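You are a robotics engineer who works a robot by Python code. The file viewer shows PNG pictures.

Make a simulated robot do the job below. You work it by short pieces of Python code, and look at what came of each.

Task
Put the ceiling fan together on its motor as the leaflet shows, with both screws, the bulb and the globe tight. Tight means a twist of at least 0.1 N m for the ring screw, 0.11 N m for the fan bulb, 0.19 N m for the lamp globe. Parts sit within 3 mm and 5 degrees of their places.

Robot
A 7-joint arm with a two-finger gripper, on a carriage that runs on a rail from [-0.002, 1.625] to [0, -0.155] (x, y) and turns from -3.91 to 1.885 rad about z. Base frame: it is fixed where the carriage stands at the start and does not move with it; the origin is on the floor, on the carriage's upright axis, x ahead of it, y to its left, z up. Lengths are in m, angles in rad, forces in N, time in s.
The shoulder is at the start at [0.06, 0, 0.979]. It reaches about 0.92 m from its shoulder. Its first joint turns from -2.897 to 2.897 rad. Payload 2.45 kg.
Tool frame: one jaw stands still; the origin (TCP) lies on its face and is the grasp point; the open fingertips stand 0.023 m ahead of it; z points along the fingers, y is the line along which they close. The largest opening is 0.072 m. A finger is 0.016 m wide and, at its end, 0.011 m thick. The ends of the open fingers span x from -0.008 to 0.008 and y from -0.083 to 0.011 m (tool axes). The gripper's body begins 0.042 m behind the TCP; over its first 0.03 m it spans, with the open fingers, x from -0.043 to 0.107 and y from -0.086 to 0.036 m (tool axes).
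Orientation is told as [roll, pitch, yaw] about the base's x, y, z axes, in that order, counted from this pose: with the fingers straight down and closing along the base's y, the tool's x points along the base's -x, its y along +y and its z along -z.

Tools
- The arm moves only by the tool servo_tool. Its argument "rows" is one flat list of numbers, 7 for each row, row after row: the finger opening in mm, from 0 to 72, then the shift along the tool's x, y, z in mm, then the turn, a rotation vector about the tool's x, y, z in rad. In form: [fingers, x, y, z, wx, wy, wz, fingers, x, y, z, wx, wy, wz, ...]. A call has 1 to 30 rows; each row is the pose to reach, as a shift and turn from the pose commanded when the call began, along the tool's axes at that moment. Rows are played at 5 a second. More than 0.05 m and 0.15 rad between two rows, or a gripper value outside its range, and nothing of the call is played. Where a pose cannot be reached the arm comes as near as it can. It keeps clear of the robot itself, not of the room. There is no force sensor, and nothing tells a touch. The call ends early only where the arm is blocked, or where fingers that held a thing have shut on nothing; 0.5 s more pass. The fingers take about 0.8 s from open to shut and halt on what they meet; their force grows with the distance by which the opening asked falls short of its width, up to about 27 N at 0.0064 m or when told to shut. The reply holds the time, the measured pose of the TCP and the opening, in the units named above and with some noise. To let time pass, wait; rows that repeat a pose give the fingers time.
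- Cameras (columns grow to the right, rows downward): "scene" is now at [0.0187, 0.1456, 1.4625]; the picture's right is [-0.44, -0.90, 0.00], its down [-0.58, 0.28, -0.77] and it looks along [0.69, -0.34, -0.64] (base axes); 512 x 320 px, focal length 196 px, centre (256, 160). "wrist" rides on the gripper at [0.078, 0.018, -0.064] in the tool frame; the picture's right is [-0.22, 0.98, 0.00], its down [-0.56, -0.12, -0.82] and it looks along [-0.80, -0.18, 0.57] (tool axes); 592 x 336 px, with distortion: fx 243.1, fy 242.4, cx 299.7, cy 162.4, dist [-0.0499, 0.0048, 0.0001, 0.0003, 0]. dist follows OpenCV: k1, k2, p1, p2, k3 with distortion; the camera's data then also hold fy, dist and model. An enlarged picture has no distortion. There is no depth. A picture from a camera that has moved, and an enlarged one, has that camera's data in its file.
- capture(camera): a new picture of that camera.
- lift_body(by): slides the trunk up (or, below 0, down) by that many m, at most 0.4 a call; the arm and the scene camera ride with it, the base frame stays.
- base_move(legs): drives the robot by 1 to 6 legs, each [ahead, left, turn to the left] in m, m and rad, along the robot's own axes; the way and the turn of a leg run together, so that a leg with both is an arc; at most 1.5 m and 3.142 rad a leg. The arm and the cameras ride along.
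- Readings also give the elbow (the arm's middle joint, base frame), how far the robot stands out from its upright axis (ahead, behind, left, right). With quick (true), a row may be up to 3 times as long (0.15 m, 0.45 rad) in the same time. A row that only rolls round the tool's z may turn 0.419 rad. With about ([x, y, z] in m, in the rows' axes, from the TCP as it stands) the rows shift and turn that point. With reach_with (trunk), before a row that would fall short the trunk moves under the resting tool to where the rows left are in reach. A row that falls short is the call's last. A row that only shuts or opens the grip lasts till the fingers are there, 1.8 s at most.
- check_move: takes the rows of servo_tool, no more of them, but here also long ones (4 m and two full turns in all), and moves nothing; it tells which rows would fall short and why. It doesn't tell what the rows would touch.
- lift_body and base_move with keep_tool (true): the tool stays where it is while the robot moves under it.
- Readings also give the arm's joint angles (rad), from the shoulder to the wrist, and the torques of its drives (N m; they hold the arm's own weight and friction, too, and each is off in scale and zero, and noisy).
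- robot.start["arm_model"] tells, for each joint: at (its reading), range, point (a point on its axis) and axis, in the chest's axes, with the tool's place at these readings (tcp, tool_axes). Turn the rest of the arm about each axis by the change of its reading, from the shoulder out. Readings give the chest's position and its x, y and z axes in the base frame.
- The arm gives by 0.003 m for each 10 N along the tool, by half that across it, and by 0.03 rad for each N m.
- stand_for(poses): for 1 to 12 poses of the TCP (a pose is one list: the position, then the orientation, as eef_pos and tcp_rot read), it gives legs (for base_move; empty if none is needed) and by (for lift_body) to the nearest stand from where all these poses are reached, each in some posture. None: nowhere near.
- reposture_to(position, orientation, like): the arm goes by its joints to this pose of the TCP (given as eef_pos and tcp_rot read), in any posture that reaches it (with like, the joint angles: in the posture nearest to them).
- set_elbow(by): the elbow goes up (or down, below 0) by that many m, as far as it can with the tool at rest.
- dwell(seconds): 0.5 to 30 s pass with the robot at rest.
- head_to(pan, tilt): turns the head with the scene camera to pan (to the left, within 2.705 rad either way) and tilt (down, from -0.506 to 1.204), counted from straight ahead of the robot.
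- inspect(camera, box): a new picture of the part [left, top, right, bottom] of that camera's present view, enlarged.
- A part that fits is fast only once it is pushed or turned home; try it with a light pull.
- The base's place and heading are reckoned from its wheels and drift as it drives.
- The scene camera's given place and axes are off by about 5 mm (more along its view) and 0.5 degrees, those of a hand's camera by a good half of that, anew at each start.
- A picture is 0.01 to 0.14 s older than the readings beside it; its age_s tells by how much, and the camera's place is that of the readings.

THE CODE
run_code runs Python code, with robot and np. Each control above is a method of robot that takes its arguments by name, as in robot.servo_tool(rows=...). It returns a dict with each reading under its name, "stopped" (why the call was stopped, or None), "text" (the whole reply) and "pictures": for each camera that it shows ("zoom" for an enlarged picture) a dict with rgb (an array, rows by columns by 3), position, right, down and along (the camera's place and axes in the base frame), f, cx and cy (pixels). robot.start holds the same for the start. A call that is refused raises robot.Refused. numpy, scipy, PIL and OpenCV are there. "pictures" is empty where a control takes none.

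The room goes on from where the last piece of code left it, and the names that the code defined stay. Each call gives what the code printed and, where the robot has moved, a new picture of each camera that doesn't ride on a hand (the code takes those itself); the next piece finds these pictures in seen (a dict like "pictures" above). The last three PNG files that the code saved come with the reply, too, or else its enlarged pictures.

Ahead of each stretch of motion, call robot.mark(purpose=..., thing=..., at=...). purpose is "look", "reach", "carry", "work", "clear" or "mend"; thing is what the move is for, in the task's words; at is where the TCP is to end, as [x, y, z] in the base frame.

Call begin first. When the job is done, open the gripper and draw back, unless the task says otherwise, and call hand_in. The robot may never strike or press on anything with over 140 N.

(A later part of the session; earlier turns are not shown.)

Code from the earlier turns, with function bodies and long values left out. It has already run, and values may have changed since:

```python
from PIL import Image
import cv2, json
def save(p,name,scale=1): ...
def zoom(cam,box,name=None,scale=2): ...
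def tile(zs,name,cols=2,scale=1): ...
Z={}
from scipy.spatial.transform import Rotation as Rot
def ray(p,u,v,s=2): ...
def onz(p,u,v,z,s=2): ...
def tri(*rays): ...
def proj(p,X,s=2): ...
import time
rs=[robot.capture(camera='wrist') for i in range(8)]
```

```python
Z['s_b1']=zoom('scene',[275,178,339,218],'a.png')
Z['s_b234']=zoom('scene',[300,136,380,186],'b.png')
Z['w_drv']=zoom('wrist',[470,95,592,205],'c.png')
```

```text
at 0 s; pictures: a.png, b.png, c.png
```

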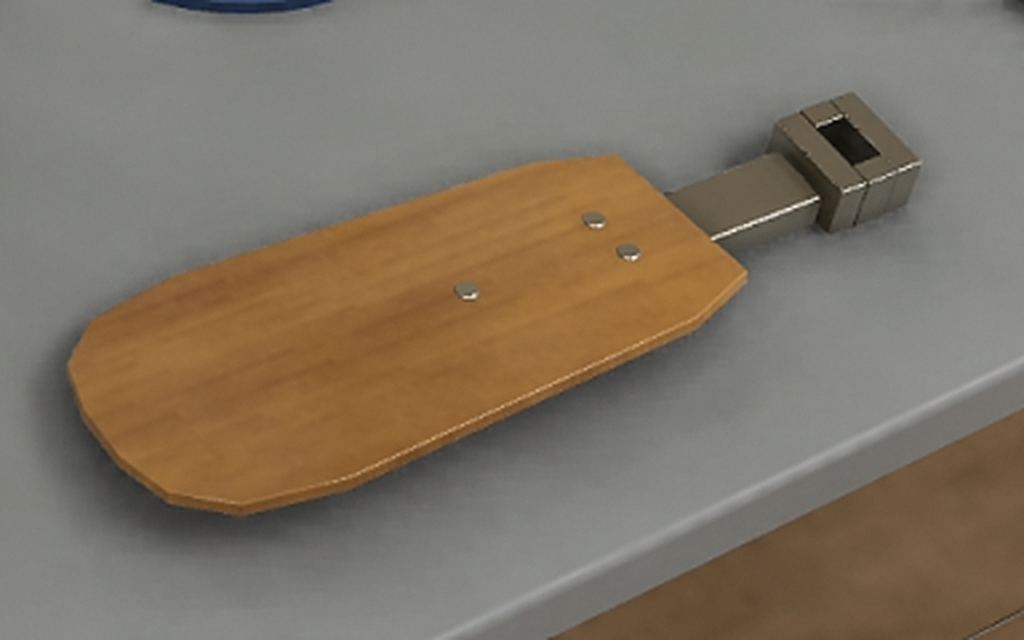

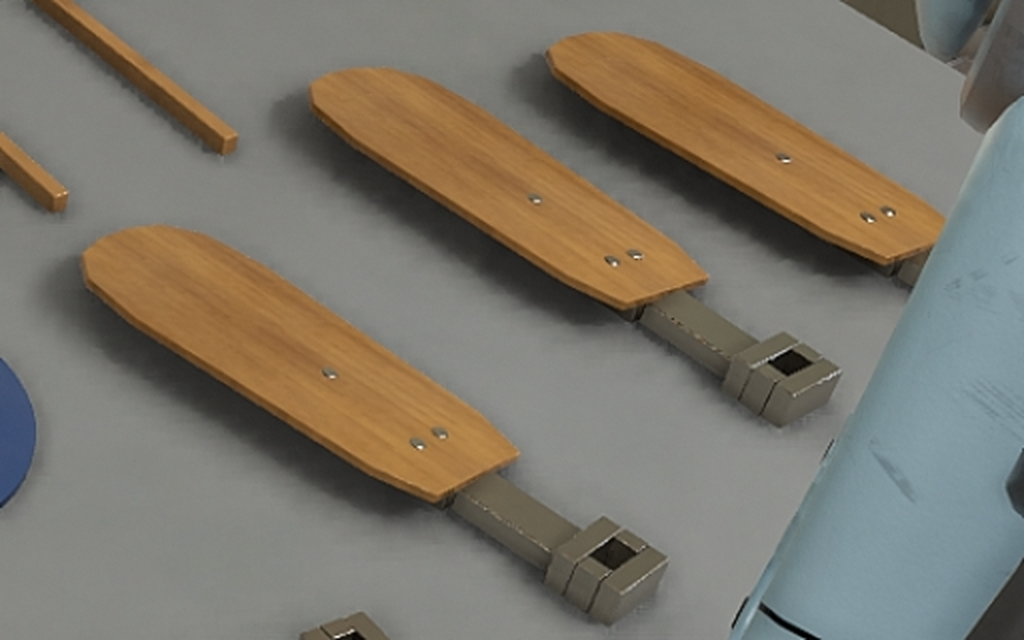

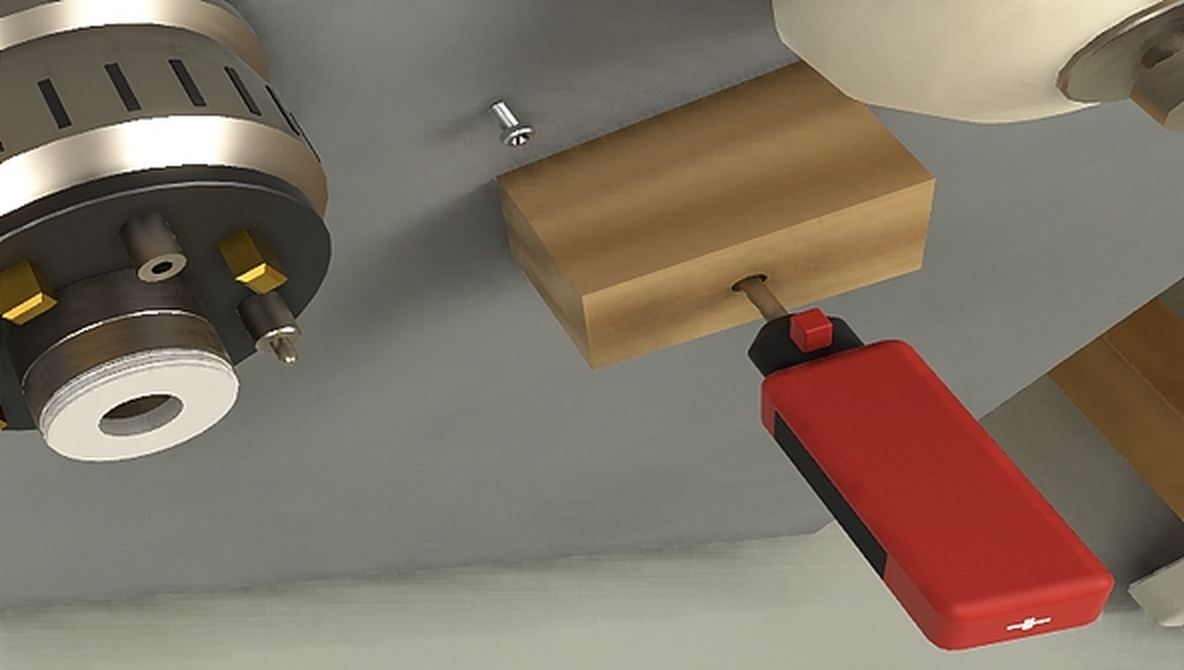

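```python
from scipy.optimize import least_squares
OBS=[]  # (pic, cam, poseid, name, u, v, sigma)
def add(p,cam,pose,d,sig=1.5):
    for n,(u,v) in d.items(): OBS.append(({k:v_ for k,v_ in p.items() if k!='rgb'},cam,pose,n,u,v,sig))
add(Z['s_bulb'],'s','s0',{'scrA':(672,180),'scrAf':(674,238)},3)
add(Z['w_bulb'],'w','w0',{'scrA':(187,427),'scrAf':(138,376)},3)
add(Z['s_drv'],'s','s0',{'scrB':(789,529),'scrBf':(796,564),'kFL':(317,466),'kNL':(449,551),'kNR':(672,370),'kFR':(548,299),'kNRb':(706,496),'plus':(390,80)})
add(Z['w_drv'],'w','w0',{'kNR':(583,296),'kNL':(935,178),'kFL':(921,267),'kFR':(594,369),'kNRb':(497,177),'plus':(1029,624)})
add(Z['w_motor'],'w','w0',{'scrB':(1128,234),'scrBf':(1100,195),'bossN':(678,395),'sock':(650,582),'pinL':(837,511),'pinR':(428,562)})
add(Z['s_motor'],'s','s0',{'bossN':(574,281),'sock':(496,115),'pinL':(334,206),'pinR':(652,106)})
add(Z['s_ring'],'s','s0',{'rhN':(333,393),'rhL':(177,244)})
add(Z['w_ring'],'w','w0',{'rhN':(681,239),'rhL':(722,480)})
add(Z['s_b1'],'s','s0',{'b1rR':(594,218),'b1rL':(628,251),'b1r3':(467,290),'b1Rn':(779,122),'b1Re':(852,93),'b1Le':(921,162),'b1Ln':(843,194)})
add(Z['w_b1'],'w','w0',{'b1rL':(434,386),'b1rR':(437,432),'b1r3':(622,380),'b1Le':(69,422),'b1Ln':(176,402),'b1Rn':(191,501),'b1Re':(93,516)})
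add(Z['s_b234'],'s','s0',{'b2rL':(418,442),'b2rR':(440,432),'b2r3':(330,373),'b2Ln':(554,551),'b2Rn':(605,516),'b2Re':(668,558),'b2Le':(618,595),
 'b3rL':(612,260),'b3rR':(635,254),'b3r3':(535,198),'b3Ln':(733,358),'b3Rn':(785,332),'b3Re':(842,370),'b3Le':(792,397)})
add(Z['w_b234'],'w','w0',{'b2rL':(913,302),'b2rR':(880,308),'b2r3':(959,387),'b2Re':(707,122),'b2Le':(783,90),'b2Ln':(831,157),'b2Rn':(758,185),
 'b3rL':(611,448),'b3rR':(581,450),'b3r3':(660,518),'b3Re':(411,295),'b3Le':(477,276),'b3Ln':(524,331),'b3Rn':(459,348)})
PLANES={'sockets':[f'b{i}{c}' for i in (1,2,3) for c in ('Ln','Rn','Re','Le')],'table':['scrAf','scrBf','kNRb'],'r3':['b1r3','b2r3','b3r3'],'k':['kFL','kNL','kNR','kFR'],'pins':['pinL','pinR']}
CAL={'s':np.zeros(6),'w':np.zeros(6)}; PC={}; PT={}
def corr(p,cam,pose=None,cal=None,pc=None):
    c=(cal or CAL)[cam].copy()
    pc=PC if pc is None else pc
    if pose in pc: c=c+pc[pose]
    R=np.stack([p['right'],p['down'],p['along']],1).astype(float)
    U,_,Vt=np.linalg.svd(R);R=U@Vt
    q=dict(p); q['position']=np.array(p['position'])+R@c[:3]
    R2=R@Rot.from_rotvec(c[3:]).as_matrix()
    q['right'],q['down'],q['along']=R2.T
    return q
EXTRA=[]
def BA(verbose=True,pn=(0.0004,0.001)):
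    names=sorted({o[3] for o in OBS}); 
    names=[n for n in names if len({o[2] for o in OBS if o[3]==n})>1]
    poses=sorted({o[2] for o in OBS})
    obs=[o for o in OBS if o[3] in names]
    X0=[PT[n] if n in PT else tri(*[ray(corr(o[0],o[1]),o[4],o[5]) for o in obs if o[3]==n])[0] for n in names]
    groups={}
    for o in obs: groups.setdefault((o[2],o[1],o[0]['f'],o[0]['cx'],o[0]['cy']),[]).append(o)
    G=[(g[0][0],g[0][1],g[0][2],[names.index(o[3]) for o in g],np.array([[o[4],o[5]] for o in g],float),np.array([o[6] for o in g])[:,None]) for g in groups.values()]
    x0=np.concatenate([CAL['s'],CAL['w']]+[PC.get(p,np.zeros(6)) for p in poses]+X0)
    def un(x): return {'s':x[:6],'w':x[6:12]},{p:x[12+6*i:18+6*i] for i,p in enumerate(poses)},x[12+6*len(poses):].reshape(-1,3)
    def f(x):
        cal,pc,X=un(x); r=[]
        for p,cam,pose,idx,uv,sg in G: r.append(((proj(corr(p,cam,pose,cal,pc),X[idx])-uv)/sg).ravel())
        r.append(cal['s']/np.array([.004,.004,.007,.007,.007,.007])); r.append(cal['w']/np.array([.0025,.0025,.004,.004,.004,.004]))
        for p in poses: r.append(pc[p]/np.array([pn[0]]*3+[pn[1]]*3))
        for L in PLANES.values():
            zz=np.array([X[names.index(n),2] for n in L if n in names])
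            if len(zz)>1: r.append((zz-zz.mean())/0.0002)
        P=dict(zip(names,X))
        for e in EXTRA: r.append(np.atleast_1d(e(cal,pc,P)))
        return np.concatenate(r)
    s=least_squares(f,x0,x_scale=0.001,loss='soft_l1',f_scale=2.5)
    cal,pc,X=un(s.x); CAL.update(cal); PC.update(pc); PT.update(dict(zip(names,X)))
    cov=np.linalg.inv(s.jac.T@s.jac); sd=np.sqrt(np.diag(cov))
    print('cost',s.cost,'n',len(s.fun)-len(x0)); print('cal s',cal['s']*1000,'sd',sd[:6]*1000); print('cal w',cal['w']*1000,'sd',sd[6:12]*1000)
    for p,cam,pose,idx,uv,sg in G:
        e=proj(corr(p,cam,pose),X[idx])-uv
        for i,ee,s_ in zip(idx,e,sg):
            if np.abs(ee).max()>2.5*s_[0]: print('  outlier',pose,names[i],ee)
    if verbose:
        for i,n in enumerate(names): print(n,X[i],(sd[12+6*len(poses):].reshape(-1,3)[i]*1000).round(1))
BA()
```

```text
cost 14.010249383094886 n 61
cal s [-0.0679  2.3636  0.247  -9.9373 -2.5082  1.3357] sd [3.622  2.8844 5.2919 3.3474 3.2876 3.0035]
cal w [-0.1578  0.8941  0.0723 -1.732  -0.8678  0.2908] sd [2.4363 2.2874 3.5725 2.9295 3.2196 2.7977]
b1Le [ 0.4079 -0.4448  0.7631] [4.6 3.5 5.6]
b1Ln [ 0.4084 -0.4154  0.7631] [4.6 3.3 5.6]
b1Re [ 0.4381 -0.4459  0.7631] [4.9 3.5 5.6]
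b1Rn [ 0.4389 -0.4179  0.7631] [4.8 3.4 5.6]
b1r3 [ 0.4295 -0.2979  0.7609] [4.6 2.8 5.6]
b1rL [ 0.4199 -0.3471  0.7617] [4.6 3.  5.6]
b1rR [ 0.4352 -0.3475  0.7598] [4.7 3.  5.6]
b2Le [ 0.4015 -0.5388  0.7631] [4.7 4.2 5.6]
b2Ln [ 0.4295 -0.5339  0.7631] [4.9 4.2 5.6]
b2Re [ 0.4072 -0.5696  0.7631] [4.8 4.5 5.6]
b2Rn [ 0.4346 -0.5645  0.7631] [5.  4.5 5.6]
b2r3 [ 0.5484 -0.5285  0.7609] [5.9 4.3 5.6]
b2rL [ 0.4993 -0.5303  0.7623] [5.5 4.3 5.8]
b2rR [ 0.5017 -0.5451  0.7595] [5.6 4.5 5.8]
b3Le [ 0.4507 -0.6861  0.7631] [5.3 5.6 5.6]
b3Ln [ 0.4794 -0.6843  0.7631] [5.5 5.7 5.6]
b3Re [ 0.4534 -0.717   0.7631] [5.4 6.  5.6]
b3Rn [ 0.4816 -0.7157  0.7631] [5.6 6.  5.6]
b3r3 [ 0.5992 -0.6921  0.761 ] [6.6 5.9 5.6]
b3rL [ 0.5497 -0.6879  0.7624] [6.4 6.1 6.1]
b3rR [ 0.5504 -0.7034  0.7598] [6.5 6.3 6.2]
bossN [ 0.5762 -0.1243  0.8612] [5.7 3.2 4.7]
kFL [0.709  0.2108 0.8122] [7.1 5.9 5.3]
kFR [0.758  0.1202 0.8123] [7.6 5.2 5.3]
kNL [0.6494 0.1772 0.8122] [6.5 5.5 5.3]
kNR [0.7003 0.088  0.8122] [7.  4.8 5.3]
kNRb [0.6997 0.0874 0.7445] [7.  4.9 5.8]
pinL [ 0.6327 -0.0679  0.8693] [6.2 3.6 4.7]
pinR [ 0.6329 -0.1807  0.8692] [6.2 3.1 4.7]
plus [0.7042 0.1489 0.9662] [6.9 5.2 4.2]
rhL [ 0.664  -0.3034  0.7484] [6.7 3.3 5.8]
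rhN [ 0.5847 -0.3107  0.7486] [5.9 3.1 5.7]
scrA [ 0.4291 -0.057   0.7632] [4.6 3.4 5.6]
scrAf [ 0.4288 -0.057   0.7445] [4.6 3.4 5.8]
scrB [0.6528 0.0661 0.763 ] [6.5 4.6 5.7]
scrBf [0.6526 0.0665 0.7445] [6.6 4.6 5.8]
sock [ 0.6323 -0.1243  0.8863] [6.1 3.3 4.6]
at 0 s; pictures: none, as the robot has not moved
```

```python
def C(k,pose=None): 
    cam=k[0]; return corr(Z[k],cam,pose or Z[k].get('pose',cam+'0'))
def circ(P):
    P=np.array(P)[:,:2]; A=np.c_[2*P,np.ones(len(P))]; s=np.linalg.lstsq(A,(P**2).sum(1),rcond=None)[0]
    r=np.sqrt(s[2]+s[0]**2+s[1]**2); return s[:2],round(r,5),round(float(np.std(np.linalg.norm(P-s[:2],axis=1)-r)),5)
p=C('s_ring')
print('ring out',circ([onz(p,u,v,0.7485) for u,v in [(118,260),(330,120),(594,298),(380,441),(200,150),(520,180),(200,385)]]))
print('ring in',circ([onz(p,u,v,0.7485) for u,v in [(245,265),(340,200),(462,280),(365,346)]]))
for n,uv in dict(N=(333,393),L=(177,244),F=(372,158),R=(532,298)).items(): print(n,onz(p,*uv,0.7485))
print('hole',np.linalg.norm(onz(C('w_ring'),664,240,.7485)-onz(C('w_ring'),698,238,.7485)))
p=C('s_motor')
print('hub top',circ([onz(p,u,v,0.8863) for u,v in [(400,118),(497,54),(593,118),(497,178)]]))
print('sock hole',circ([onz(p,u,v,0.8863) for u,v in [(453,115),(496,87),(539,115),(496,143)]]))
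print('hub side',np.linalg.norm(onz(p,394,140,.878)-onz(p,599,140,.878)))
for n,uv in dict(NL=(438,284),NR=(659,210),FL=(344,141),bossF=(427,75)).items(): print(n,onz(p,*uv,0.860))
print('plate',circ([onz(p,u,v,0.843) for u,v in [(265,230),(731,230),(497,385),(330,125),(680,135)]]))
print('b4',[onz(C('w_b234'),u,v,0.7631) for u,v in [(75,297),(139,277),(199,331),(137,349)]],onz(C('s_b234'),784,158,0.761))
print('rails',onz(C('s_b234'),60,194,0.755),onz(C('s_b234'),228,137,0.755), tri(ray(C('s_b234'),60,194),ray(C('w_b234'),1100,585)),tri(ray(C('s_b234'),230,138),ray(C('w_b234'),917,609)))
Z['s_full']=robot.start['pictures']['scene'];Z['w_full']=robot.start['pictures']['wrist']
p=C('s_full')
for n,uv in dict(tNL=(118,305),tFL=(123,159),tN=(350,195),leafL=(281,139),leafR=(331,124),rail1far=(290,138.5),rail2far=(303,135)).items(): print(n,onz(p,*uv,0.745,1))
print('tNR',onz(C('w_full'),108,178,0.745))
print('bulb foot',onz(C('s_bulb'),398,530,0.745))
for z in (0.87,0.88,0.89,0.9): print('globe top',onz(C('s_globe'),434,114,z))
```

```text
ring out (array([ 0.6273, -0.347 ]), np.float64(0.07426), 0.00042)
ring in (array([ 0.6279, -0.3466]), np.float64(0.03403), 8e-05)
N [ 0.5849 -0.3109  0.7485]
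L [ 0.6638 -0.3032  0.7485]
F [ 0.6712 -0.3826  0.7485]
R [ 0.5926 -0.39    0.7485]
hole 0.006982313873938853
hub top (array([ 0.6324, -0.1246]), np.float64(0.03048), 0.00019)
sock hole (array([ 0.6323, -0.1244]), np.float64(0.01367), 1e-05)
hub side 0.065368803949057
NL [ 0.5952 -0.0866  0.86  ]
NR [ 0.5948 -0.1637  0.86  ]
FL [ 0.6707 -0.0864  0.86  ]
bossF [ 0.6896 -0.1246  0.86  ]
plate (array([ 0.6304, -0.1227]), np.float64(0.0752), 0.00082)
b4 [array([ 0.426 , -0.8431,  0.7631]), array([ 0.4229, -0.8112,  0.7631]), array([ 0.4514, -0.8099,  0.7631]), array([ 0.4543, -0.8415,  0.7631])] [ 0.5703 -0.817   0.761 ]
rails [ 0.7028 -0.5075  0.755 ] [ 0.703  -0.6048  0.755 ] (array([ 0.7036, -0.5082,  0.7541]), [0.04, 0.04]) (array([ 0.7012, -0.6043,  0.7557]), [0.05, 0.05])
tNL [0.3499 0.4492 0.745 ]
tFL [1.1129 0.4506 0.745 ]
tN [ 0.3497 -0.5027  0.745 ]
leafL [ 0.8836 -0.4582  0.745 ]
leafR [ 0.8854 -0.8785  0.745 ]
rail1far [ 0.8626 -0.5132  0.745 ]
rail2far [ 0.8585 -0.613   0.745 ]
tNR [ 0.3514 -0.9703  0.745 ]
bulb foot [0.396  0.0157 0.745 ]
globe top [0.547  0.1447 0.87  ]
globe top [0.538  0.1447 0.88  ]
globe top [0.529  0.1448 0.89  ]
globe top [0.5201 0.1448 0.9   ]
at 0 s; pictures: none, as the robot has not moved
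```

```python
R0=np.diag([-1.,1,-1])
def Rof(rpy): return Rot.from_euler('xyz',rpy).as_matrix()@R0
def rpyof(R): return Rot.from_matrix(R@R0).as_euler('xyz')
ST=dict(robot.start)
def pose(r=None):
    r=r or ST; return np.array(r['eef_pos']),Rof(r['tcp_rot'])
def overlay(p,name,lines=(),pts=(),s=2,col=(0,255,0)):
    im=np.array(Image.fromarray(p['rgb']).resize((p['rgb'].shape[1]*s,p['rgb'].shape[0]*s),Image.LANCZOS))
    for L in lines:
        uv=proj(p,np.array(L),s)-0.5
        if np.abs(uv).max()<1e5: cv2.polylines(im,[np.round(uv*16).astype(np.int32)],False,col,1,cv2.LINE_AA,4)
    for X in pts:
        uv=proj(p,X,s)[0]-0.5
        if np.abs(uv).max()<1e5: cv2.circle(im,tuple(np.round(uv*16).astype(int)),40,(255,0,0),1,cv2.LINE_AA,4)
    Image.fromarray(im).save(name)
def fingers(t,R,w):
    L=[]
    for y0,y1 in((0,.011),(-w,-w-.011)):
        L.append([[.008,y0,-.02],[.008,y0,.023],[-.008,y0,.023],[-.008,y0,-.02]])
        L.append([[.008,y0,.023],[.008,y1,.023],[-.008,y1,.023],[-.008,y0,.023]])
    return [np.array(l)@R.T+t for l in L]
Z['w_f']=zoom('wrist',[60,70,380,250]); Z['w_f1']=zoom('wrist',[270,80,370,136]);
t,R=pose()
overlay(Z['w_f'],'a.png',fingers(t,R,.072)); overlay(Z['w_f1'],'b.png',fingers(t,R,.072))
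p=Z['w_full'];print(R.T@(p['position']-t),R.T@p['right'],R.T@p['down'],R.T@p['along'])
AM=robot.start['arm_model']
def fk(q,all=False):
    Rr=np.eye(3);tt=np.zeros(3);pts=[];ax=[]
    for i in range(7):
        a=np.array(AM['axis'][i]);a/=np.linalg.norm(a);pp=np.array(AM['point'][i])
        pts.append(Rr@pp+tt);ax.append(Rr@a)
        Ri=Rot.from_rotvec(a*(q[i]-AM['at'][i])).as_matrix()
        tt=Rr@(pp-Ri@pp)+tt;Rr=Rr@Ri
    out=Rr@np.array(AM['tcp'])+tt,Rr@np.array(AM['tool_axes']).T
    return out+(np.array(pts),np.array(ax)) if all else out
print(fk(ST['joint angles'])[0]+ST['chest position'])
print(fk(np.zeros(7),True))
for q4 in (0.035,0.2,0.4,0.6,0.8): 
    P=fk([0,0,0,q4,0,0,0],True)[2];print(q4,np.linalg.norm(P[5]-P[1]))
print(robot.stand_for(poses=[[0.438,-0.811,0.77,0,0,0.05],[0.438,-0.811,0.85,0,0,0.05],[0.67,-0.08,0.92,0,0,0.785]])['text'])
```

```text
[ 0.0777  0.0182 -0.0646] [-0.2164  0.9763  0.0008] [-0.5601 -0.1235 -0.8192] [-0.7997 -0.1777  0.5735]
[ 0.2279 -0.3744  1.1128]
(array([0.0601, 0.0001, 0.9116]), array([[ 1.    ,  0.0001,  0.    ],
       [-0.0001,  1.    ,  0.    ],
       [-0.    , -0.    ,  1.    ]]), array([[ 0.06  ,  0.    , -0.1684],
       [ 0.06  ,  0.    ,  0.    ],
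       [ 0.06  , -0.    ,  0.1217],
       [ 0.0983, -0.    ,  0.4059],
       [ 0.06  , -0.    ,  0.5095],
       [ 0.06  ,  0.    ,  0.73  ],
       [ 0.06  ,  0.    ,  0.8   ]]), array([[ 0.    ,  0.    , -1.    ],
       [-0.    ,  1.    ,  0.    ],
       [ 0.    ,  0.    ,  1.    ],
       [ 0.    ,  1.    , -0.    ],
       [ 0.    ,  0.    ,  1.    ],
       [ 0.0001,  0.866 ,  0.5001],
       [ 0.    ,  0.    ,  1.    ]]))
0.035 0.7312138741011451
0.2 0.7340299766081574
0.4 0.7308322078526666
0.6 0.7204235682452392
0.8 0.7029121026432659
legs: None
by: None
at 0 s; pictures: scene, a.png, b.png
```

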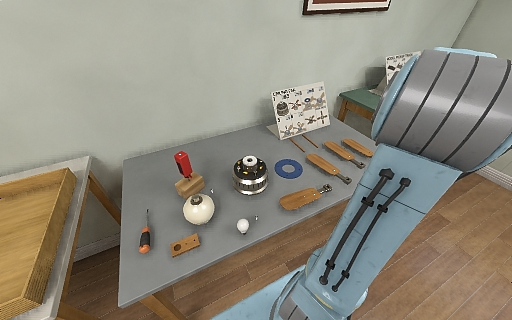

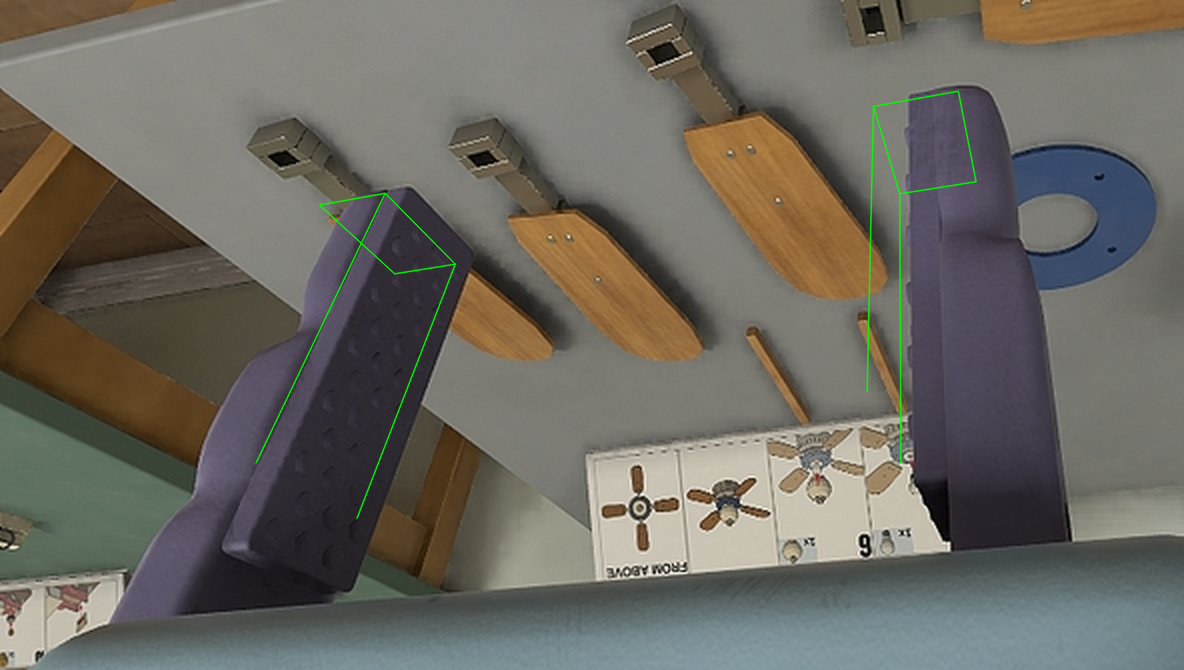

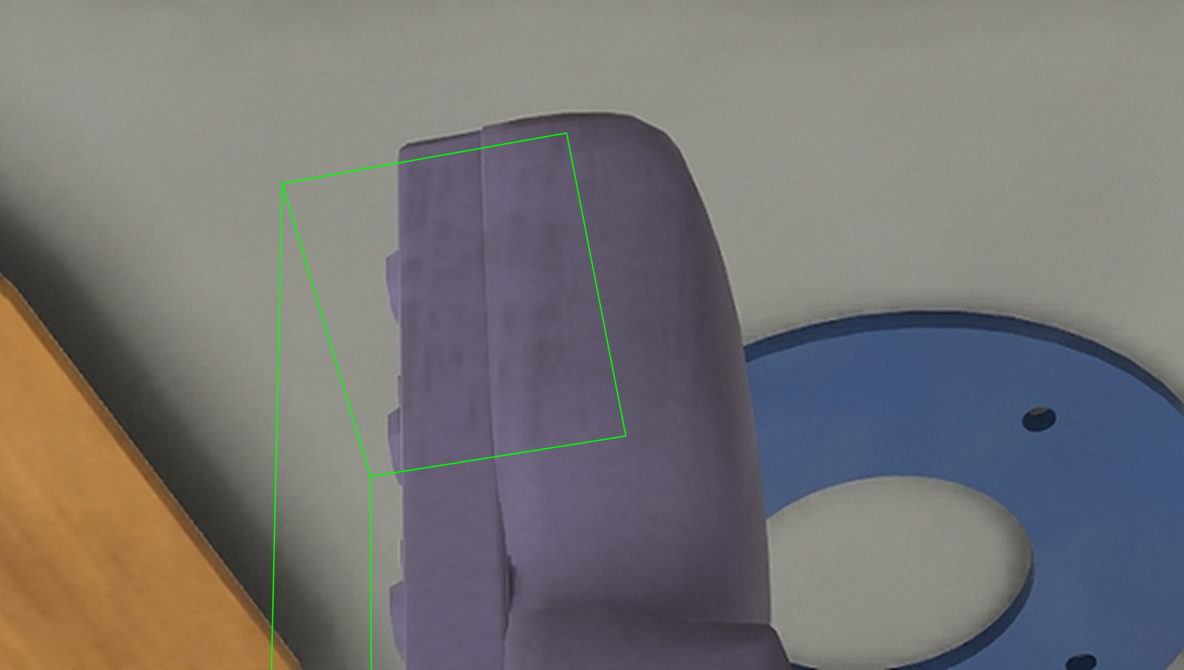

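```python
from scipy.interpolate import PchipInterpolator
CMD={'t':np.array([0.2281,-0.3752,1.1115]),'R':Rof([0,0,0]),'g':72.0,'yaw':0.0}
LOG=[]
def RY(yaw,lean=0.0,roll=0.0):
    # yaw in deg; lean about the closing axis (deg), roll about the hand's x
    return Rof(np.radians([roll,lean,yaw]))
def ypr(R,near):
    r,p_,y=np.degrees(rpyof(R)); y+=360*round((near-y)/360); return np.array([y,p_,r])
def plan(wps,v=0.22,w=0.68,acc=0.5,vend=None):
    # wps: list of (pos, (yaw,lean,roll) deg, grip mm)
    P=[np.r_[CMD['t'],ypr(CMD['R'],CMD['yaw']),CMD['g']]]
    for t,a,g in wps:
        a=np.atleast_1d(a).astype(float); a=np.r_[a,np.zeros(3-len(a))]
        P.append(np.r_[t,a,P[-1][6] if g is None else g])
    P=np.array(P)
    def dur(D): return np.maximum(np.linalg.norm(D[:,:3],axis=1)/v,np.radians(np.linalg.norm(D[:,3:6],axis=1))/w)
    s=np.r_[0,np.cumsum(np.maximum(dur(np.diff(P,axis=0)),1e-3)**0.75)]
    S=PchipInterpolator(s,P)(np.linspace(0,s[-1],1500))
    ds=np.maximum(dur(np.diff(S,axis=0)),1e-9); u=np.r_[0,np.cumsum(ds)]; um=(u[1:]+u[:-1])/2
    sp=np.minimum(1,np.minimum(np.sqrt(2*um/acc),np.sqrt(2*(u[-1]-um)/(vend or acc))))
    T=np.r_[0,np.cumsum(ds/sp)]; n=max(1,int(np.ceil(T[-1]/0.2)))
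    ts=np.arange(1,n+1)/n*T[-1]
    return np.stack([np.interp(ts,T,S[:,k]) for k in range(7)],1)
def torows(Q):
    rows=[]
    for q in Q:
        rows+= [float(np.clip(q[6],0,72))]+list(map(float,CMD['R'].T@(q[:3]-CMD['t'])*1000))+list(map(float,Rot.from_matrix(CMD['R'].T@RY(*q[3:6])).as_rotvec()))
    return rows
def show(r=None):
    r=r or ST; t,R=pose(r)
    print('t=%.1f'%r['time'],'pos',t,'ypr',ypr(R,CMD['yaw']).round(2),'grip',r['grip_width'],'err mm',((t-CMD['t'])*1000).round(1),'mrad',(Rot.from_matrix(R@CMD['R'].T).as_rotvec()*1000).round(1),'stopped',r['stopped'])
    print('   q',r['joint angles'],'tau',r['joint torques'],'chest z',r['chest position'][2])
def play(Q,quiet=False,**kw):
    global ST
    Q=np.array(Q)
    assert len(Q)<=30,len(Q)
    r=robot.servo_tool(rows=torows(Q),**kw); ST=r
    q=Q[-1]; CMD.update(t=q[:3].copy(),R=RY(*q[3:6]),g=q[6],yaw=q[3])
    LOG.append(({k:v for k,v in r.items() if k!='pictures'},dict(CMD)))
    if r['stopped']: print('STOPPED',r['text'])
    if not quiet or r['stopped']: show(r)
    if r['stopped']: raise RuntimeError('stopped')
    return r
def go(wps,**kw): return play(plan(wps,**kw))
def chk(wps,**kw):
    Q=plan(wps,**kw); print(len(Q),'rows:',robot.check_move(rows=torows(Q[:30]))['text'])
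def U(deg): return np.array([np.cos(np.radians(deg)),np.sin(np.radians(deg)),0])
def V(*a): return np.array(a,float)
UP=V(0,0,1)
b1c=np.mean([PT['b1'+c] for c in('Ln','Rn','Re','Le')],0); print(b1c)
y1=87.5
hov=V(*(b1c+U(y1+90)*0.020)[:2],0.825)
chk([(hov+UP*0.05,y1,46),(hov,y1,46)])
```

```text
[ 0.4233 -0.431   0.7631]
16 rows: every row is in reach
at 0 s; pictures: scene
```

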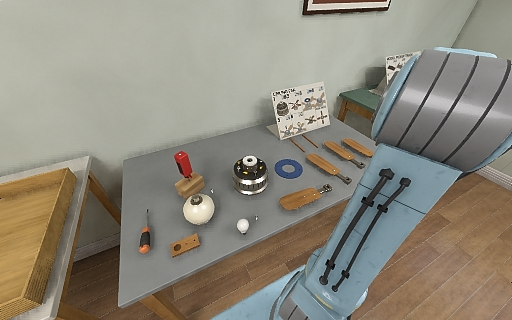

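```python
NP={'w':0,'s':0}
def cur(cam): return robot.capture(camera=cam)['pictures'][cam]
def mosaic(cam,box,k=5):
    p=cur(cam); H,W=p['rgb'].shape[:2]
    tw,th=W/k,H/k
    nx=int(np.ceil((box[2]-box[0]-tw)/(tw*0.9)))+1; ny=int(np.ceil((box[3]-box[1]-th)/(th*0.9)))+1
    tiles=[zoom(cam,[x,y,x+tw,y+th]) for y in np.linspace(box[1],box[3]-th,ny) for x in np.linspace(box[0],box[2]-tw,nx)]
    F=p['f']*k
    ex=np.array([[-t['cx']/t['f'],-t['cy']/t['f'],(t['rgb'].shape[1]-t['cx'])/t['f'],(t['rgb'].shape[0]-t['cy'])/t['f']] for t in tiles])*F
    cx,cy=-ex[:,0].min(),-ex[:,1].min(); WW,HH=int(ex[:,2].max()+cx),int(ex[:,3].max()+cy)
    acc=np.zeros((HH,WW,3),np.float32); ws=np.zeros((HH,WW),np.float32)
    for t in tiles:
        s=F/t['f']; M=np.array([[s,0,cx-0.5-s*(t['cx']-0.5)],[0,s,cy-0.5-s*(t['cy']-0.5)]])
        h,w=t['rgb'].shape[:2]; m=np.outer(np.minimum(np.arange(h),np.arange(h)[::-1]),np.minimum(np.arange(w),np.arange(w)[::-1])).astype(np.float32)
        mm=cv2.warpAffine(m,M,(WW,HH)); acc+=cv2.warpAffine(t['rgb'],M,(WW,HH),flags=cv2.INTER_CUBIC,borderMode=cv2.BORDER_REPLICATE)*mm[...,None]; ws+=mm
    q={a:tiles[0][a] for a in('position','right','down','along')}; q.update(f=F,cx=cx,cy=cy,rgb=np.clip(acc/np.maximum(ws,1e-6)[...,None],0,255).astype(np.uint8),pose=cam[0]+str(NP[cam[0]]),
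        st={k_:v for k_,v in ST.items() if k_!='pictures'},cmd=dict(CMD))
    return q
def crop(key,X,width,name=None,new=None,lines=(),pts=()):
    # crop of a stored picture round a 3D point, width in m
    p=Z[key]; pc=C(key); uv=proj(pc,X,1)[0]; d=(np.array(X)-pc['position'])@pc['along']
    s=550/(width/d*p['f']); M=np.array([[s,0,275-0.5-s*(uv[0]-0.5)],[0,s,200-0.5-s*(uv[1]-0.5)]])
    q=dict(p); q.update(f=p['f']*s,cx=275+s*(p['cx']-uv[0]),cy=200+s*(p['cy']-uv[1]),rgb=cv2.warpAffine(p['rgb'],M,(550,400),flags=cv2.INTER_CUBIC))
    new=new or key+'_c'; Z[new]=q
    M2=M*2; M2[:,2]+=0.5; im=cv2.warpAffine(p['rgb'],M2,(1100,800),flags=cv2.INTER_CUBIC); qc=C(new)
    for L in lines:
        w_=proj(qc,np.array(L),2)-0.5
        if np.abs(w_).max()<1e5: cv2.polylines(im,[np.round(w_*16).astype(np.int32)],False,(0,255,0),1,cv2.LINE_AA,4)
    for Y in pts:
        w_=proj(qc,Y,2)[0]-0.5
        if np.abs(w_).max()<1e5: cv2.circle(im,tuple(np.round(w_*16).astype(int)),48,(255,0,0),1,cv2.LINE_AA,4)
    if name: Image.fromarray(im).save(name)
    return im
t0=time.time()
Z['w0']=mosaic('wrist',[90,0,592,215]); Z['s0']=mosaic('scene',[150,130,385,255],6); print(time.time()-t0,Z['w0']['rgb'].shape)
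robot.mark(purpose='reach',thing='fan blade',at=[float(hov[0]),float(hov[1]),0.771])
r=go([(hov+UP*0.05,y1,46),(hov,y1,46)]); print(r['text'],r['pictures'].keys())
def snap(box=(60,0,592,235),k=4):
    NP['w']+=1; key='w%d'%NP['w']; Z[key]=mosaic('wrist',list(box),k); print('stored',key); return key
def ssnap(box,k=6):
    NP['s']+=1; key='s%d'%NP['s']; Z[key]=mosaic('scene',list(box),k); print('stored',key); return key
k=snap(); save(cur('wrist'),'a.png',2)
crop(k,b1c,0.11,'b.png','w1a'); crop(k,PT['b1r3']+V(0,-.02,0),0.12,'c.png','w1b')
p=Z[k];t,R=pose();print(R.T@(p['position']-t),R.T@p['right'],R.T@p['down'],R.T@p['along'])
```

```text
19.201374769210815 (1188, 2729, 3)
t=3.6 pos [ 0.4032 -0.4299  0.824 ] ypr [87.43  0.   -0.23] grip 0.048 err mm [-0.2  0.2 -1. ] mrad [-0.2 -4.  -1.2] stopped None
   q [1.126, 0.827, 0.346, 1.667, -0.602, 0.831, -2.334] tau [-0.2, -23.51, 3.9, -6.38, 0.1, -0.26, 0.0] chest z 0.98
time: 3.6
eef_pos: [0.4032, -0.4299, 0.824]
tcp_rot: [-0.004, 0.0, 1.526]
grip_width: 0.048
joint angles: [1.126, 0.827, 0.346, 1.667, -0.602, 0.831, -2.334]
joint torques: [-0.2, -23.51, 3.9, -6.38, 0.1, -0.26, 0.0]
elbow: [0.2106, -0.285, 1.2285]
joints allow a turn about the tool's z of: [6.283, -0.873]
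trunk travel left (down, up): [-0.462, 0.128]
robot x, y, heading: [0.0009, 0.0007, 0.003]
stands out: [0.482, 0.228, 1.835, 0.537]
chest position: [-0.0004, -0.0002, 0.98]
chest axes: [[1.0, 0.0, 0.0], [0.0, 1.0, 0.0001], [0.0, -0.0001, 1.0]]
head pan, tilt: [-0.459, 0.698] dict_keys([])
stored w1
[ 0.0798  0.0173 -0.0652] [-0.2161  0.9764 -0.0014] [-0.5587 -0.1249 -0.8199] [-0.8006 -0.1763  0.5726]
at 4 s; pictures: scene, a.png, b.png, c.png
```

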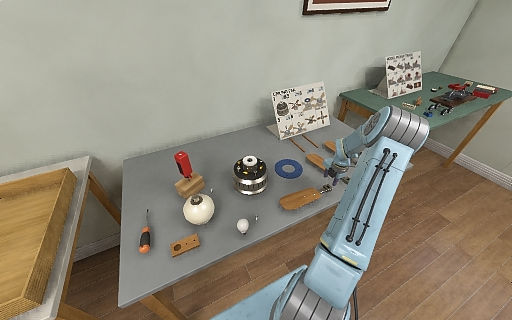

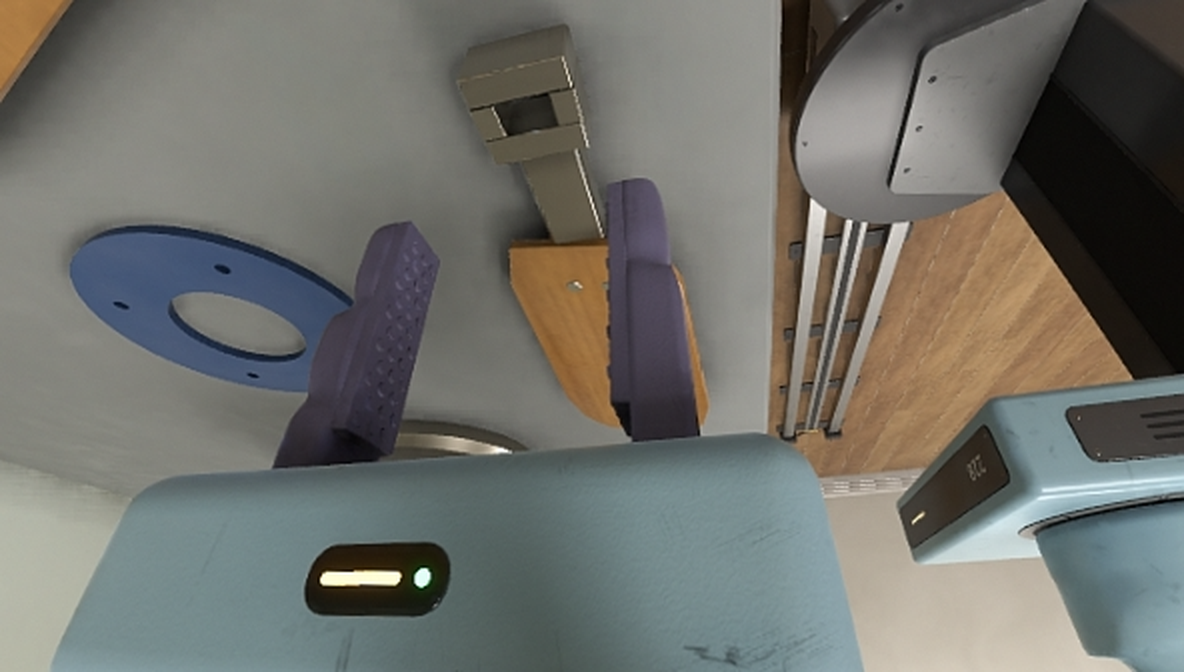

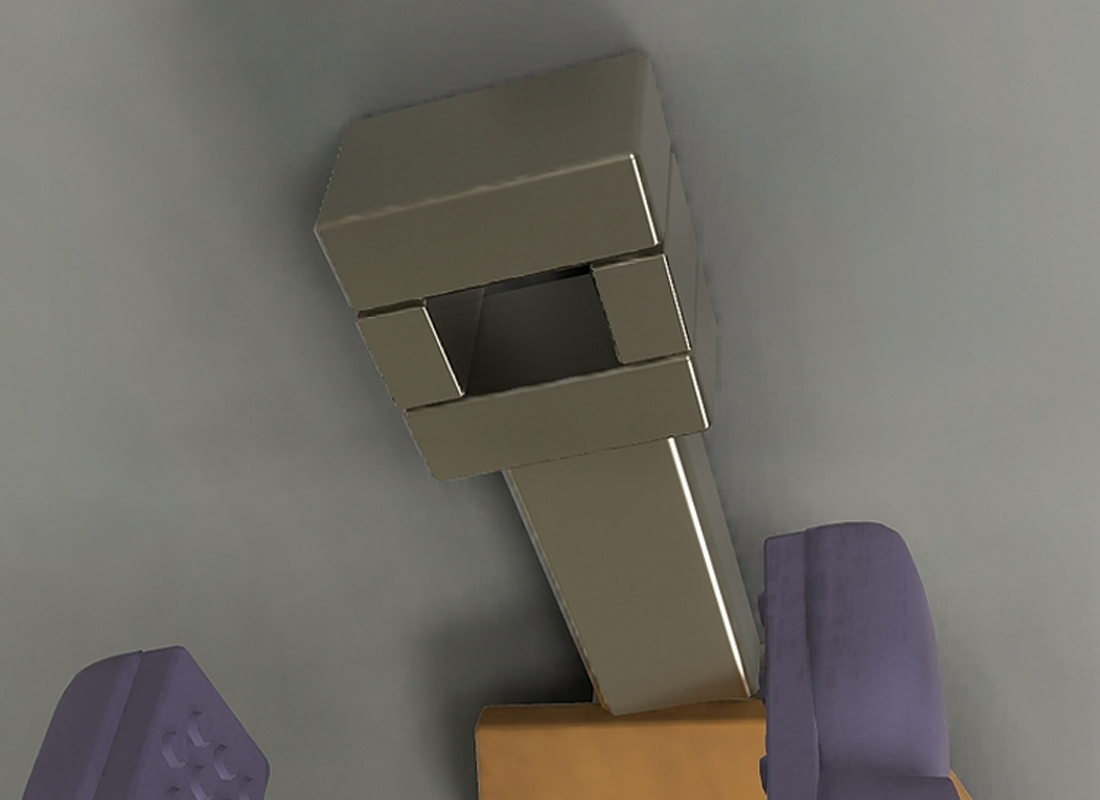

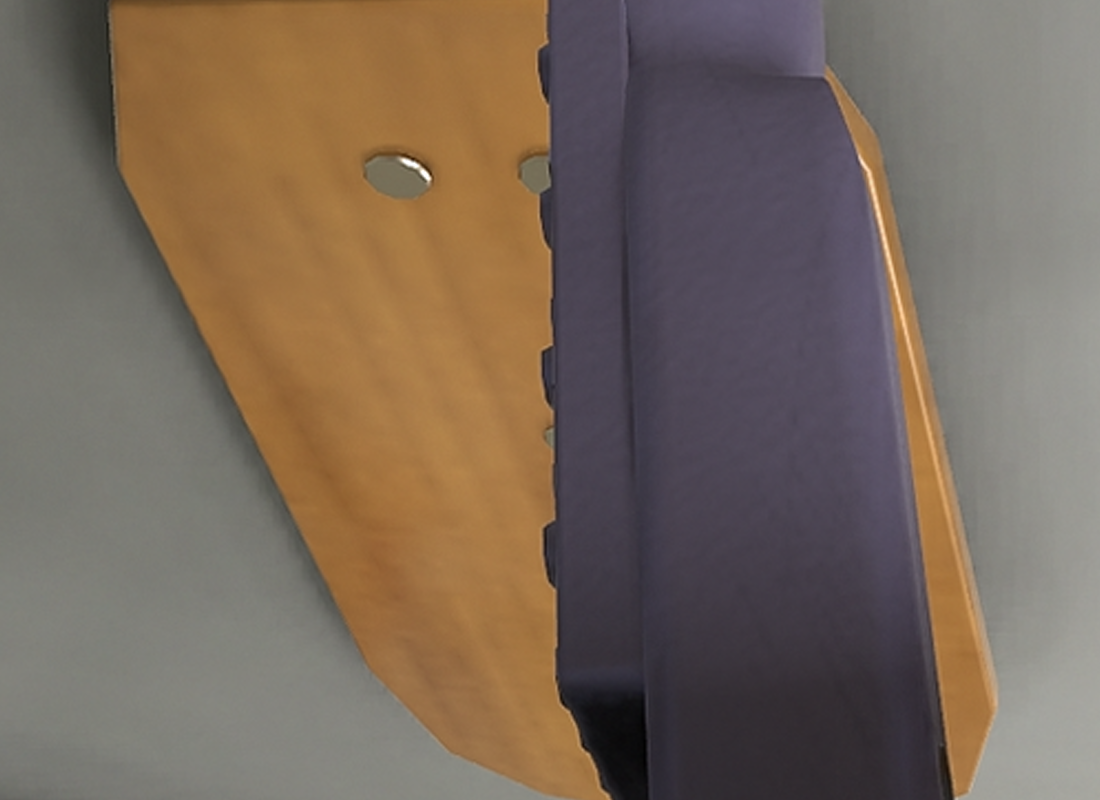

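```python
def camR(p):
    R=np.stack([p['right'],p['down'],p['along']],1).astype(float); U_,_,Vt=np.linalg.svd(R); return U_@Vt
for k in('w0','w1'):
    p=Z[k]; st=p['st']; tf,Rf=fk(st['joint angles']); tf=tf+st['chest position']
    for n,(t,R) in dict(read=pose(st),fk=(tf,Rf),cmd=(p['cmd']['t'],p['cmd']['R'])).items():
        print(k,n,t,R.T@(p['position']-t),Rot.from_matrix(R.T@camR(p)).as_rotvec())
crop('w1',V(0.6277,-0.3467,0.7485),0.16,'a.png','w1c')
k=ssnap([275,120,385,215]); crop(k,CMD['t']+V(0.02,0,0.0),0.25,'b.png','s1a',lines=fingers(CMD['t'],CMD['R'],.048))
crop('w0',V(0.2281,-0.3752-0.072,1.1115-0.015),0.05,'c.png','w0f')
```

```text
w0 read [ 0.2281 -0.3754  1.1112] [ 0.0777  0.0182 -0.0646] [-0.682  -0.851   1.6334]
w0 fk [ 0.2279 -0.3744  1.1128] [ 0.0775  0.0172 -0.0629] [-0.6827 -0.8509  1.6337]
w0 cmd [ 0.2281 -0.3752  1.1115] [ 0.0777  0.0181 -0.0643] [-0.6817 -0.8515  1.6343]
w1 read [ 0.4032 -0.4299  0.824 ] [ 0.0798  0.0173 -0.0652] [-0.6848 -0.8506  1.6338]
w1 fk [ 0.4025 -0.4306  0.8255] [ 0.0789  0.0167 -0.0638] [-0.6828 -0.8502  1.6348]
w1 cmd [ 0.4034 -0.4301  0.825 ] [ 0.0796  0.0178 -0.0641] [-0.6817 -0.8542  1.6327]
stored s1
at 4 s; pictures: a.png, b.png, c.png
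```

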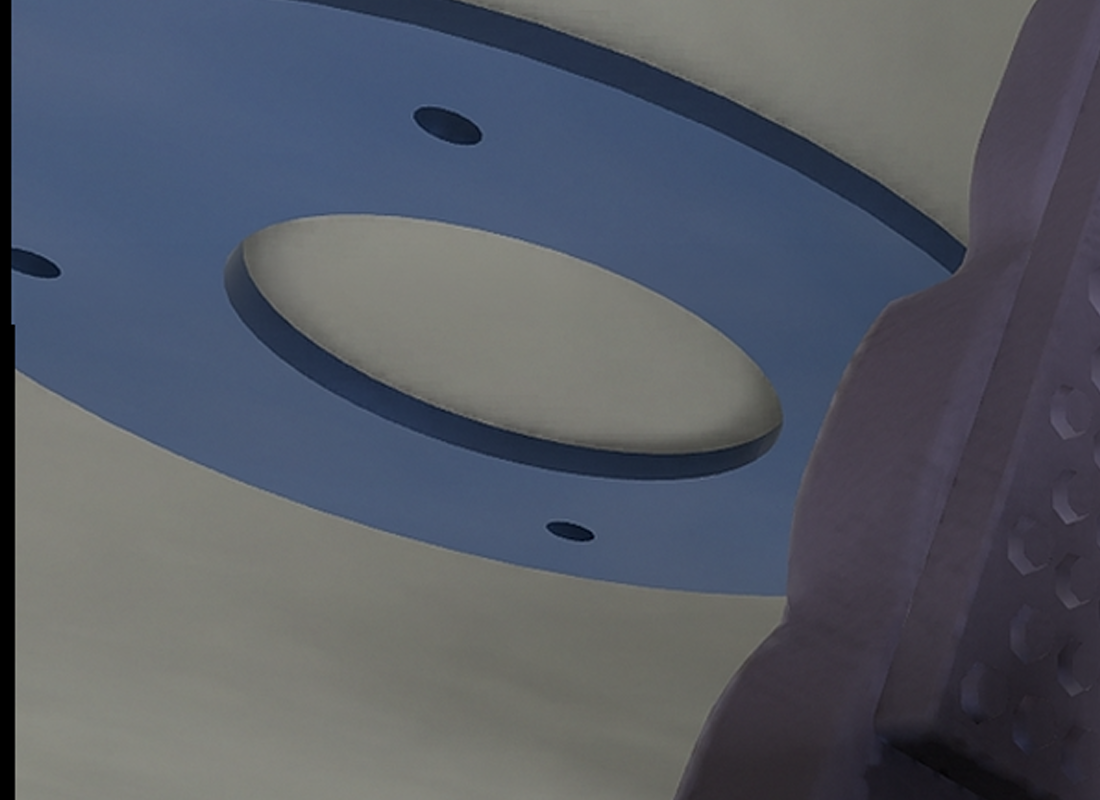

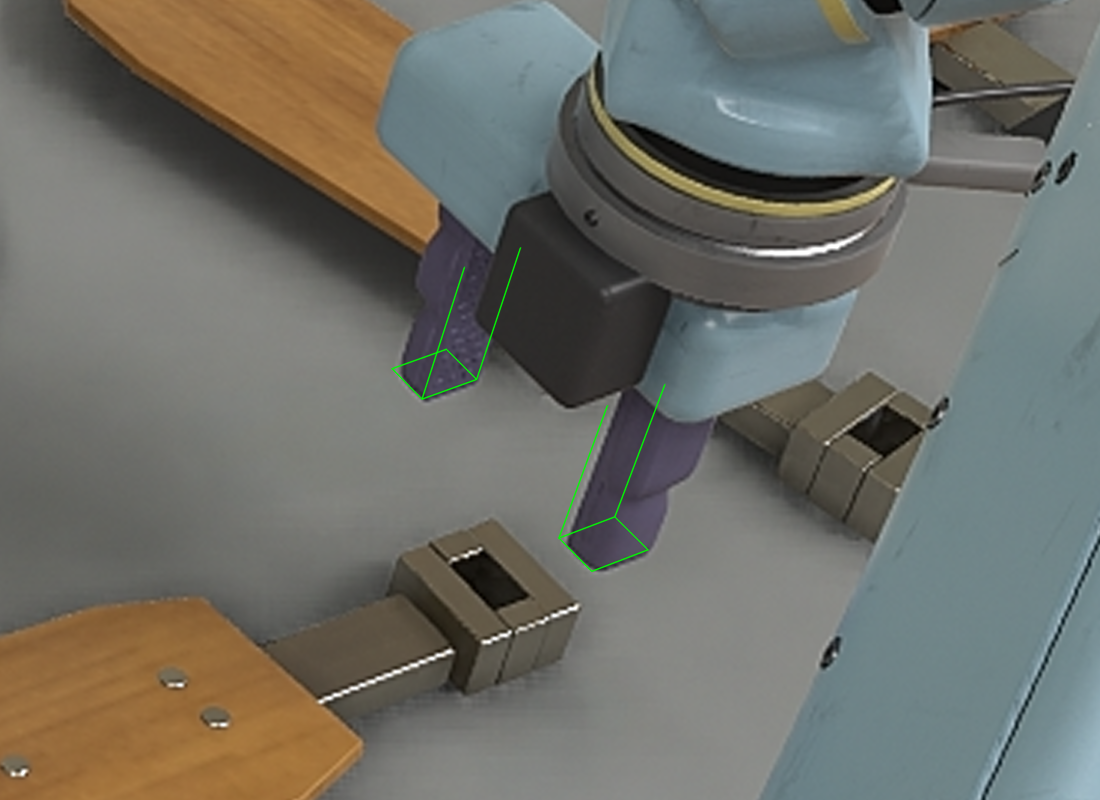

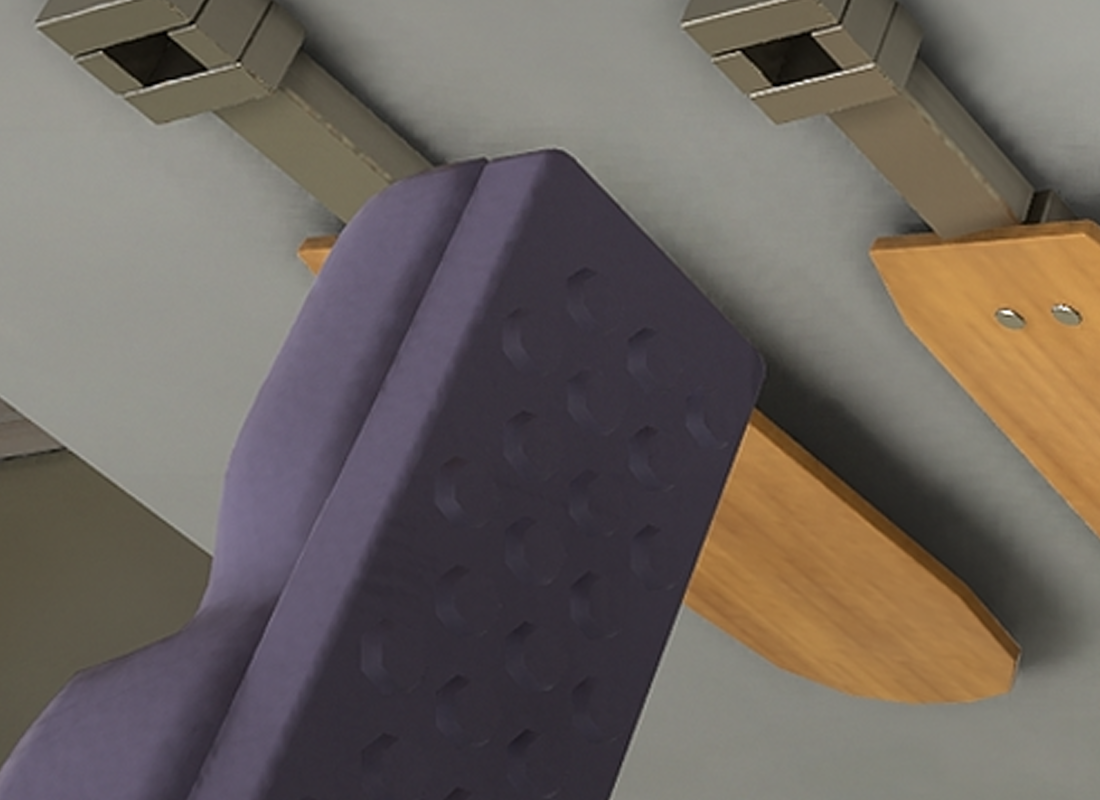

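```python
def addk(key,d,sig=2.0): add({k:v for k,v in Z[key].items() if k not in('st','cmd')},key[0],Z[key].get('pose',key[0]+'0'),d,sig)
addk('w1a',{'b1Re':(313,229),'b1Le':(634,151),'b1Ln':(711,430),'b1Rn':(436,482)},3)
addk('w1b',{'b1rR':(398,178)}); addk('w1c',{'rhR':(448,126),'rhL':(570,532)}); addk('s_ring',{'rhR':(532,298),'rhF':(372,158)},1.5)
addk('s1a',{'b1Rn':(401,554),'b1Re':(494,519),'b1Le':(580,606),'b1Ln':(481,645),'b1rR':(173,677),'b1rL':(215,717),'b1r3':(16,766)})
MT=np.array([0.0783,0.0178,-0.0642]); MR=Rot.from_rotvec([-0.6827,-0.8510,1.6339]).as_matrix()
def toolcam(p,cal=None):
    q={k:p[k] for k in('f','cx','cy','rgb') if k in p}; q['position']=MT; q['right'],q['down'],q['along']=MR.T
    return corr(q,'w',None,cal,{})
def toolpose(p,pc=None):
    # TCP pose implied by a wrist picture's (adjusted) camera pose
    q=corr(p,'w',p.get('pose','w0'),{'w':np.zeros(6)},pc); R=camR(q)@MR.T
    return q['position']-R@MT,R
def perp(rr,X):
    o,d=rr; return np.cross(np.array(X)-o,d)
def e_fing(cal,pc,P):
    return np.r_[perp(ray(toolcam(Z['w_f1'],cal),398,144),[.008,0,.023])/.0003,perp(ray(toolcam(Z['w0f'],cal),566,146),[.008,-.072,.023])/.0005,perp(ray(toolcam(Z['w0f'],cal),772,359),[-.008,-.072,.023])/.0005]
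def e_s1(cal,pc,P):
    t,R=toolpose(Z['w1'],pc); c=corr(Z['s1a'],'s','s1',cal,pc)
    return np.r_[perp(ray(c,565,543),t+R@V(-.008,0,.023)),perp(ray(c,424,403),t+R@V(-.008,-.048,.023))]/.0007
EXTRA[:]=[e_fing,e_s1]; PLANES['ring']=['rhN','rhL','rhR','rhF']
BA(pn=(0.0005,0.001)); print(e_fing(CAL,PC,PT),e_s1(CAL,PC,PT)); print({k:(v*1000).round(2) for k,v in PC.items()})
```

```text
cost 20.425157385887395 n 106
cal s [-0.9339  1.8309 -3.1289 -8.3326 -3.1854  0.96  ] sd [1.989  2.2757 2.6363 2.413  2.4117 2.3341]
cal w [-3.5312  1.3677  1.0241 -3.8028 -0.9164 -0.5796] sd [0.3678 0.3668 0.676  1.8211 2.188  2.1005]
b1Le [ 0.4119 -0.4495  0.7591] [0.6 0.6 0.8]
b1Ln [ 0.4129 -0.4201  0.759 ] [0.6 0.6 0.8]
b1Re [ 0.4427 -0.4506  0.7591] [0.6 0.6 0.8]
b1Rn [ 0.4435 -0.4222  0.7592] [0.6 0.6 0.8]
b1r3 [ 0.4338 -0.3011  0.7568] [0.8 0.7 1. ]
b1rL [ 0.4243 -0.3508  0.7575] [0.8 0.7 1.1]
b1rR [ 0.4398 -0.3514  0.7553] [0.6 0.7 0.8]
b2Le [ 0.4057 -0.5446  0.7591] [0.8 0.8 0.8]
b2Ln [ 0.434  -0.5398  0.7591] [0.8 0.8 0.8]
b2Re [ 0.4115 -0.5758  0.7591] [0.9 0.8 0.8]
b2Rn [ 0.4393 -0.5707  0.7591] [0.9 0.9 0.8]
b2r3 [ 0.5545 -0.5344  0.7568] [1.2 1.1 1. ]
b2rL [ 0.5047 -0.5361  0.7583] [1.5 1.3 1.8]
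b2rR [ 0.5071 -0.5511  0.7555] [1.5 1.4 1.8]
b3Le [ 0.4557 -0.6937  0.7591] [1.2 1.1 0.8]
b3Ln [ 0.4847 -0.692   0.7591] [1.2 1.2 0.8]
b3Re [ 0.4585 -0.7251  0.7591] [1.2 1.2 0.8]
b3Rn [ 0.487  -0.7238  0.7591] [1.3 1.2 0.8]
b3r3 [ 0.6063 -0.7001  0.7568] [1.6 1.5 1. ]
b3rL [ 0.556  -0.6957  0.7585] [2.2 2.4 2.4]
b3rR [ 0.5567 -0.7114  0.7558] [2.3 2.5 2.4]
bossN [ 0.5819 -0.1254  0.8582] [1.4 1.1 1. ]
kFL [0.7161 0.2135 0.8085] [2.4 2.3 1.3]
kFR [0.7659 0.122  0.8085] [2.4 2.1 1.3]
kNL [0.6558 0.1794 0.8085] [2.1 2.1 1.3]
kNR [0.7075 0.0893 0.8085] [2.1 1.9 1.3]
kNRb [0.707  0.0887 0.7399] [2.1 1.9 1.3]
pinL [ 0.639  -0.0683  0.8664] [1.6 1.4 1. ]
pinR [ 0.6393 -0.1824  0.8664] [1.5 1.1 1. ]
plus [0.711  0.151  0.9642] [2.2 2.  1.2]
rhL [ 0.6711 -0.3066  0.7443] [1.2 1.  1. ]
rhN [ 0.591  -0.314   0.7444] [1.1 0.9 1. ]
rhR [ 0.5986 -0.394   0.7443] [1.  0.8 0.9]
scrA [ 0.4333 -0.0576  0.7587] [1.2 1.3 1.3]
scrAf [ 0.433  -0.0576  0.7399] [1.2 1.3 1.2]
scrB [0.6595 0.0671 0.7587] [2.  1.8 1.4]
scrBf [0.6594 0.0675 0.7399] [2.  1.8 1.3]
sock [ 0.6386 -0.1254  0.8836] [1.6 1.2 1. ]
[-0.6977 -0.0995 -0.5684  0.1463 -0.5842 -0.4567 -0.0554  0.8108  0.7408] [-0.2086  0.0507 -0.1662  0.4871 -0.7073  0.9348]
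{'s0': array([-0.02,  0.02, -0.03, -0.14, -0.08, -0.14]), 'w0': array([ 0.03,  0.14,  0.18, -0.22,  0.02,  0.01]), 's1': array([ 0.01,  0.01,  0.01, -0.01,  0.01,  0.16]), 'w1': array([ 0.2 , -0.03, -0.04, -0.02,  0.07,  0.01])}
at 4 s; pictures: none, as the robot has not moved
```

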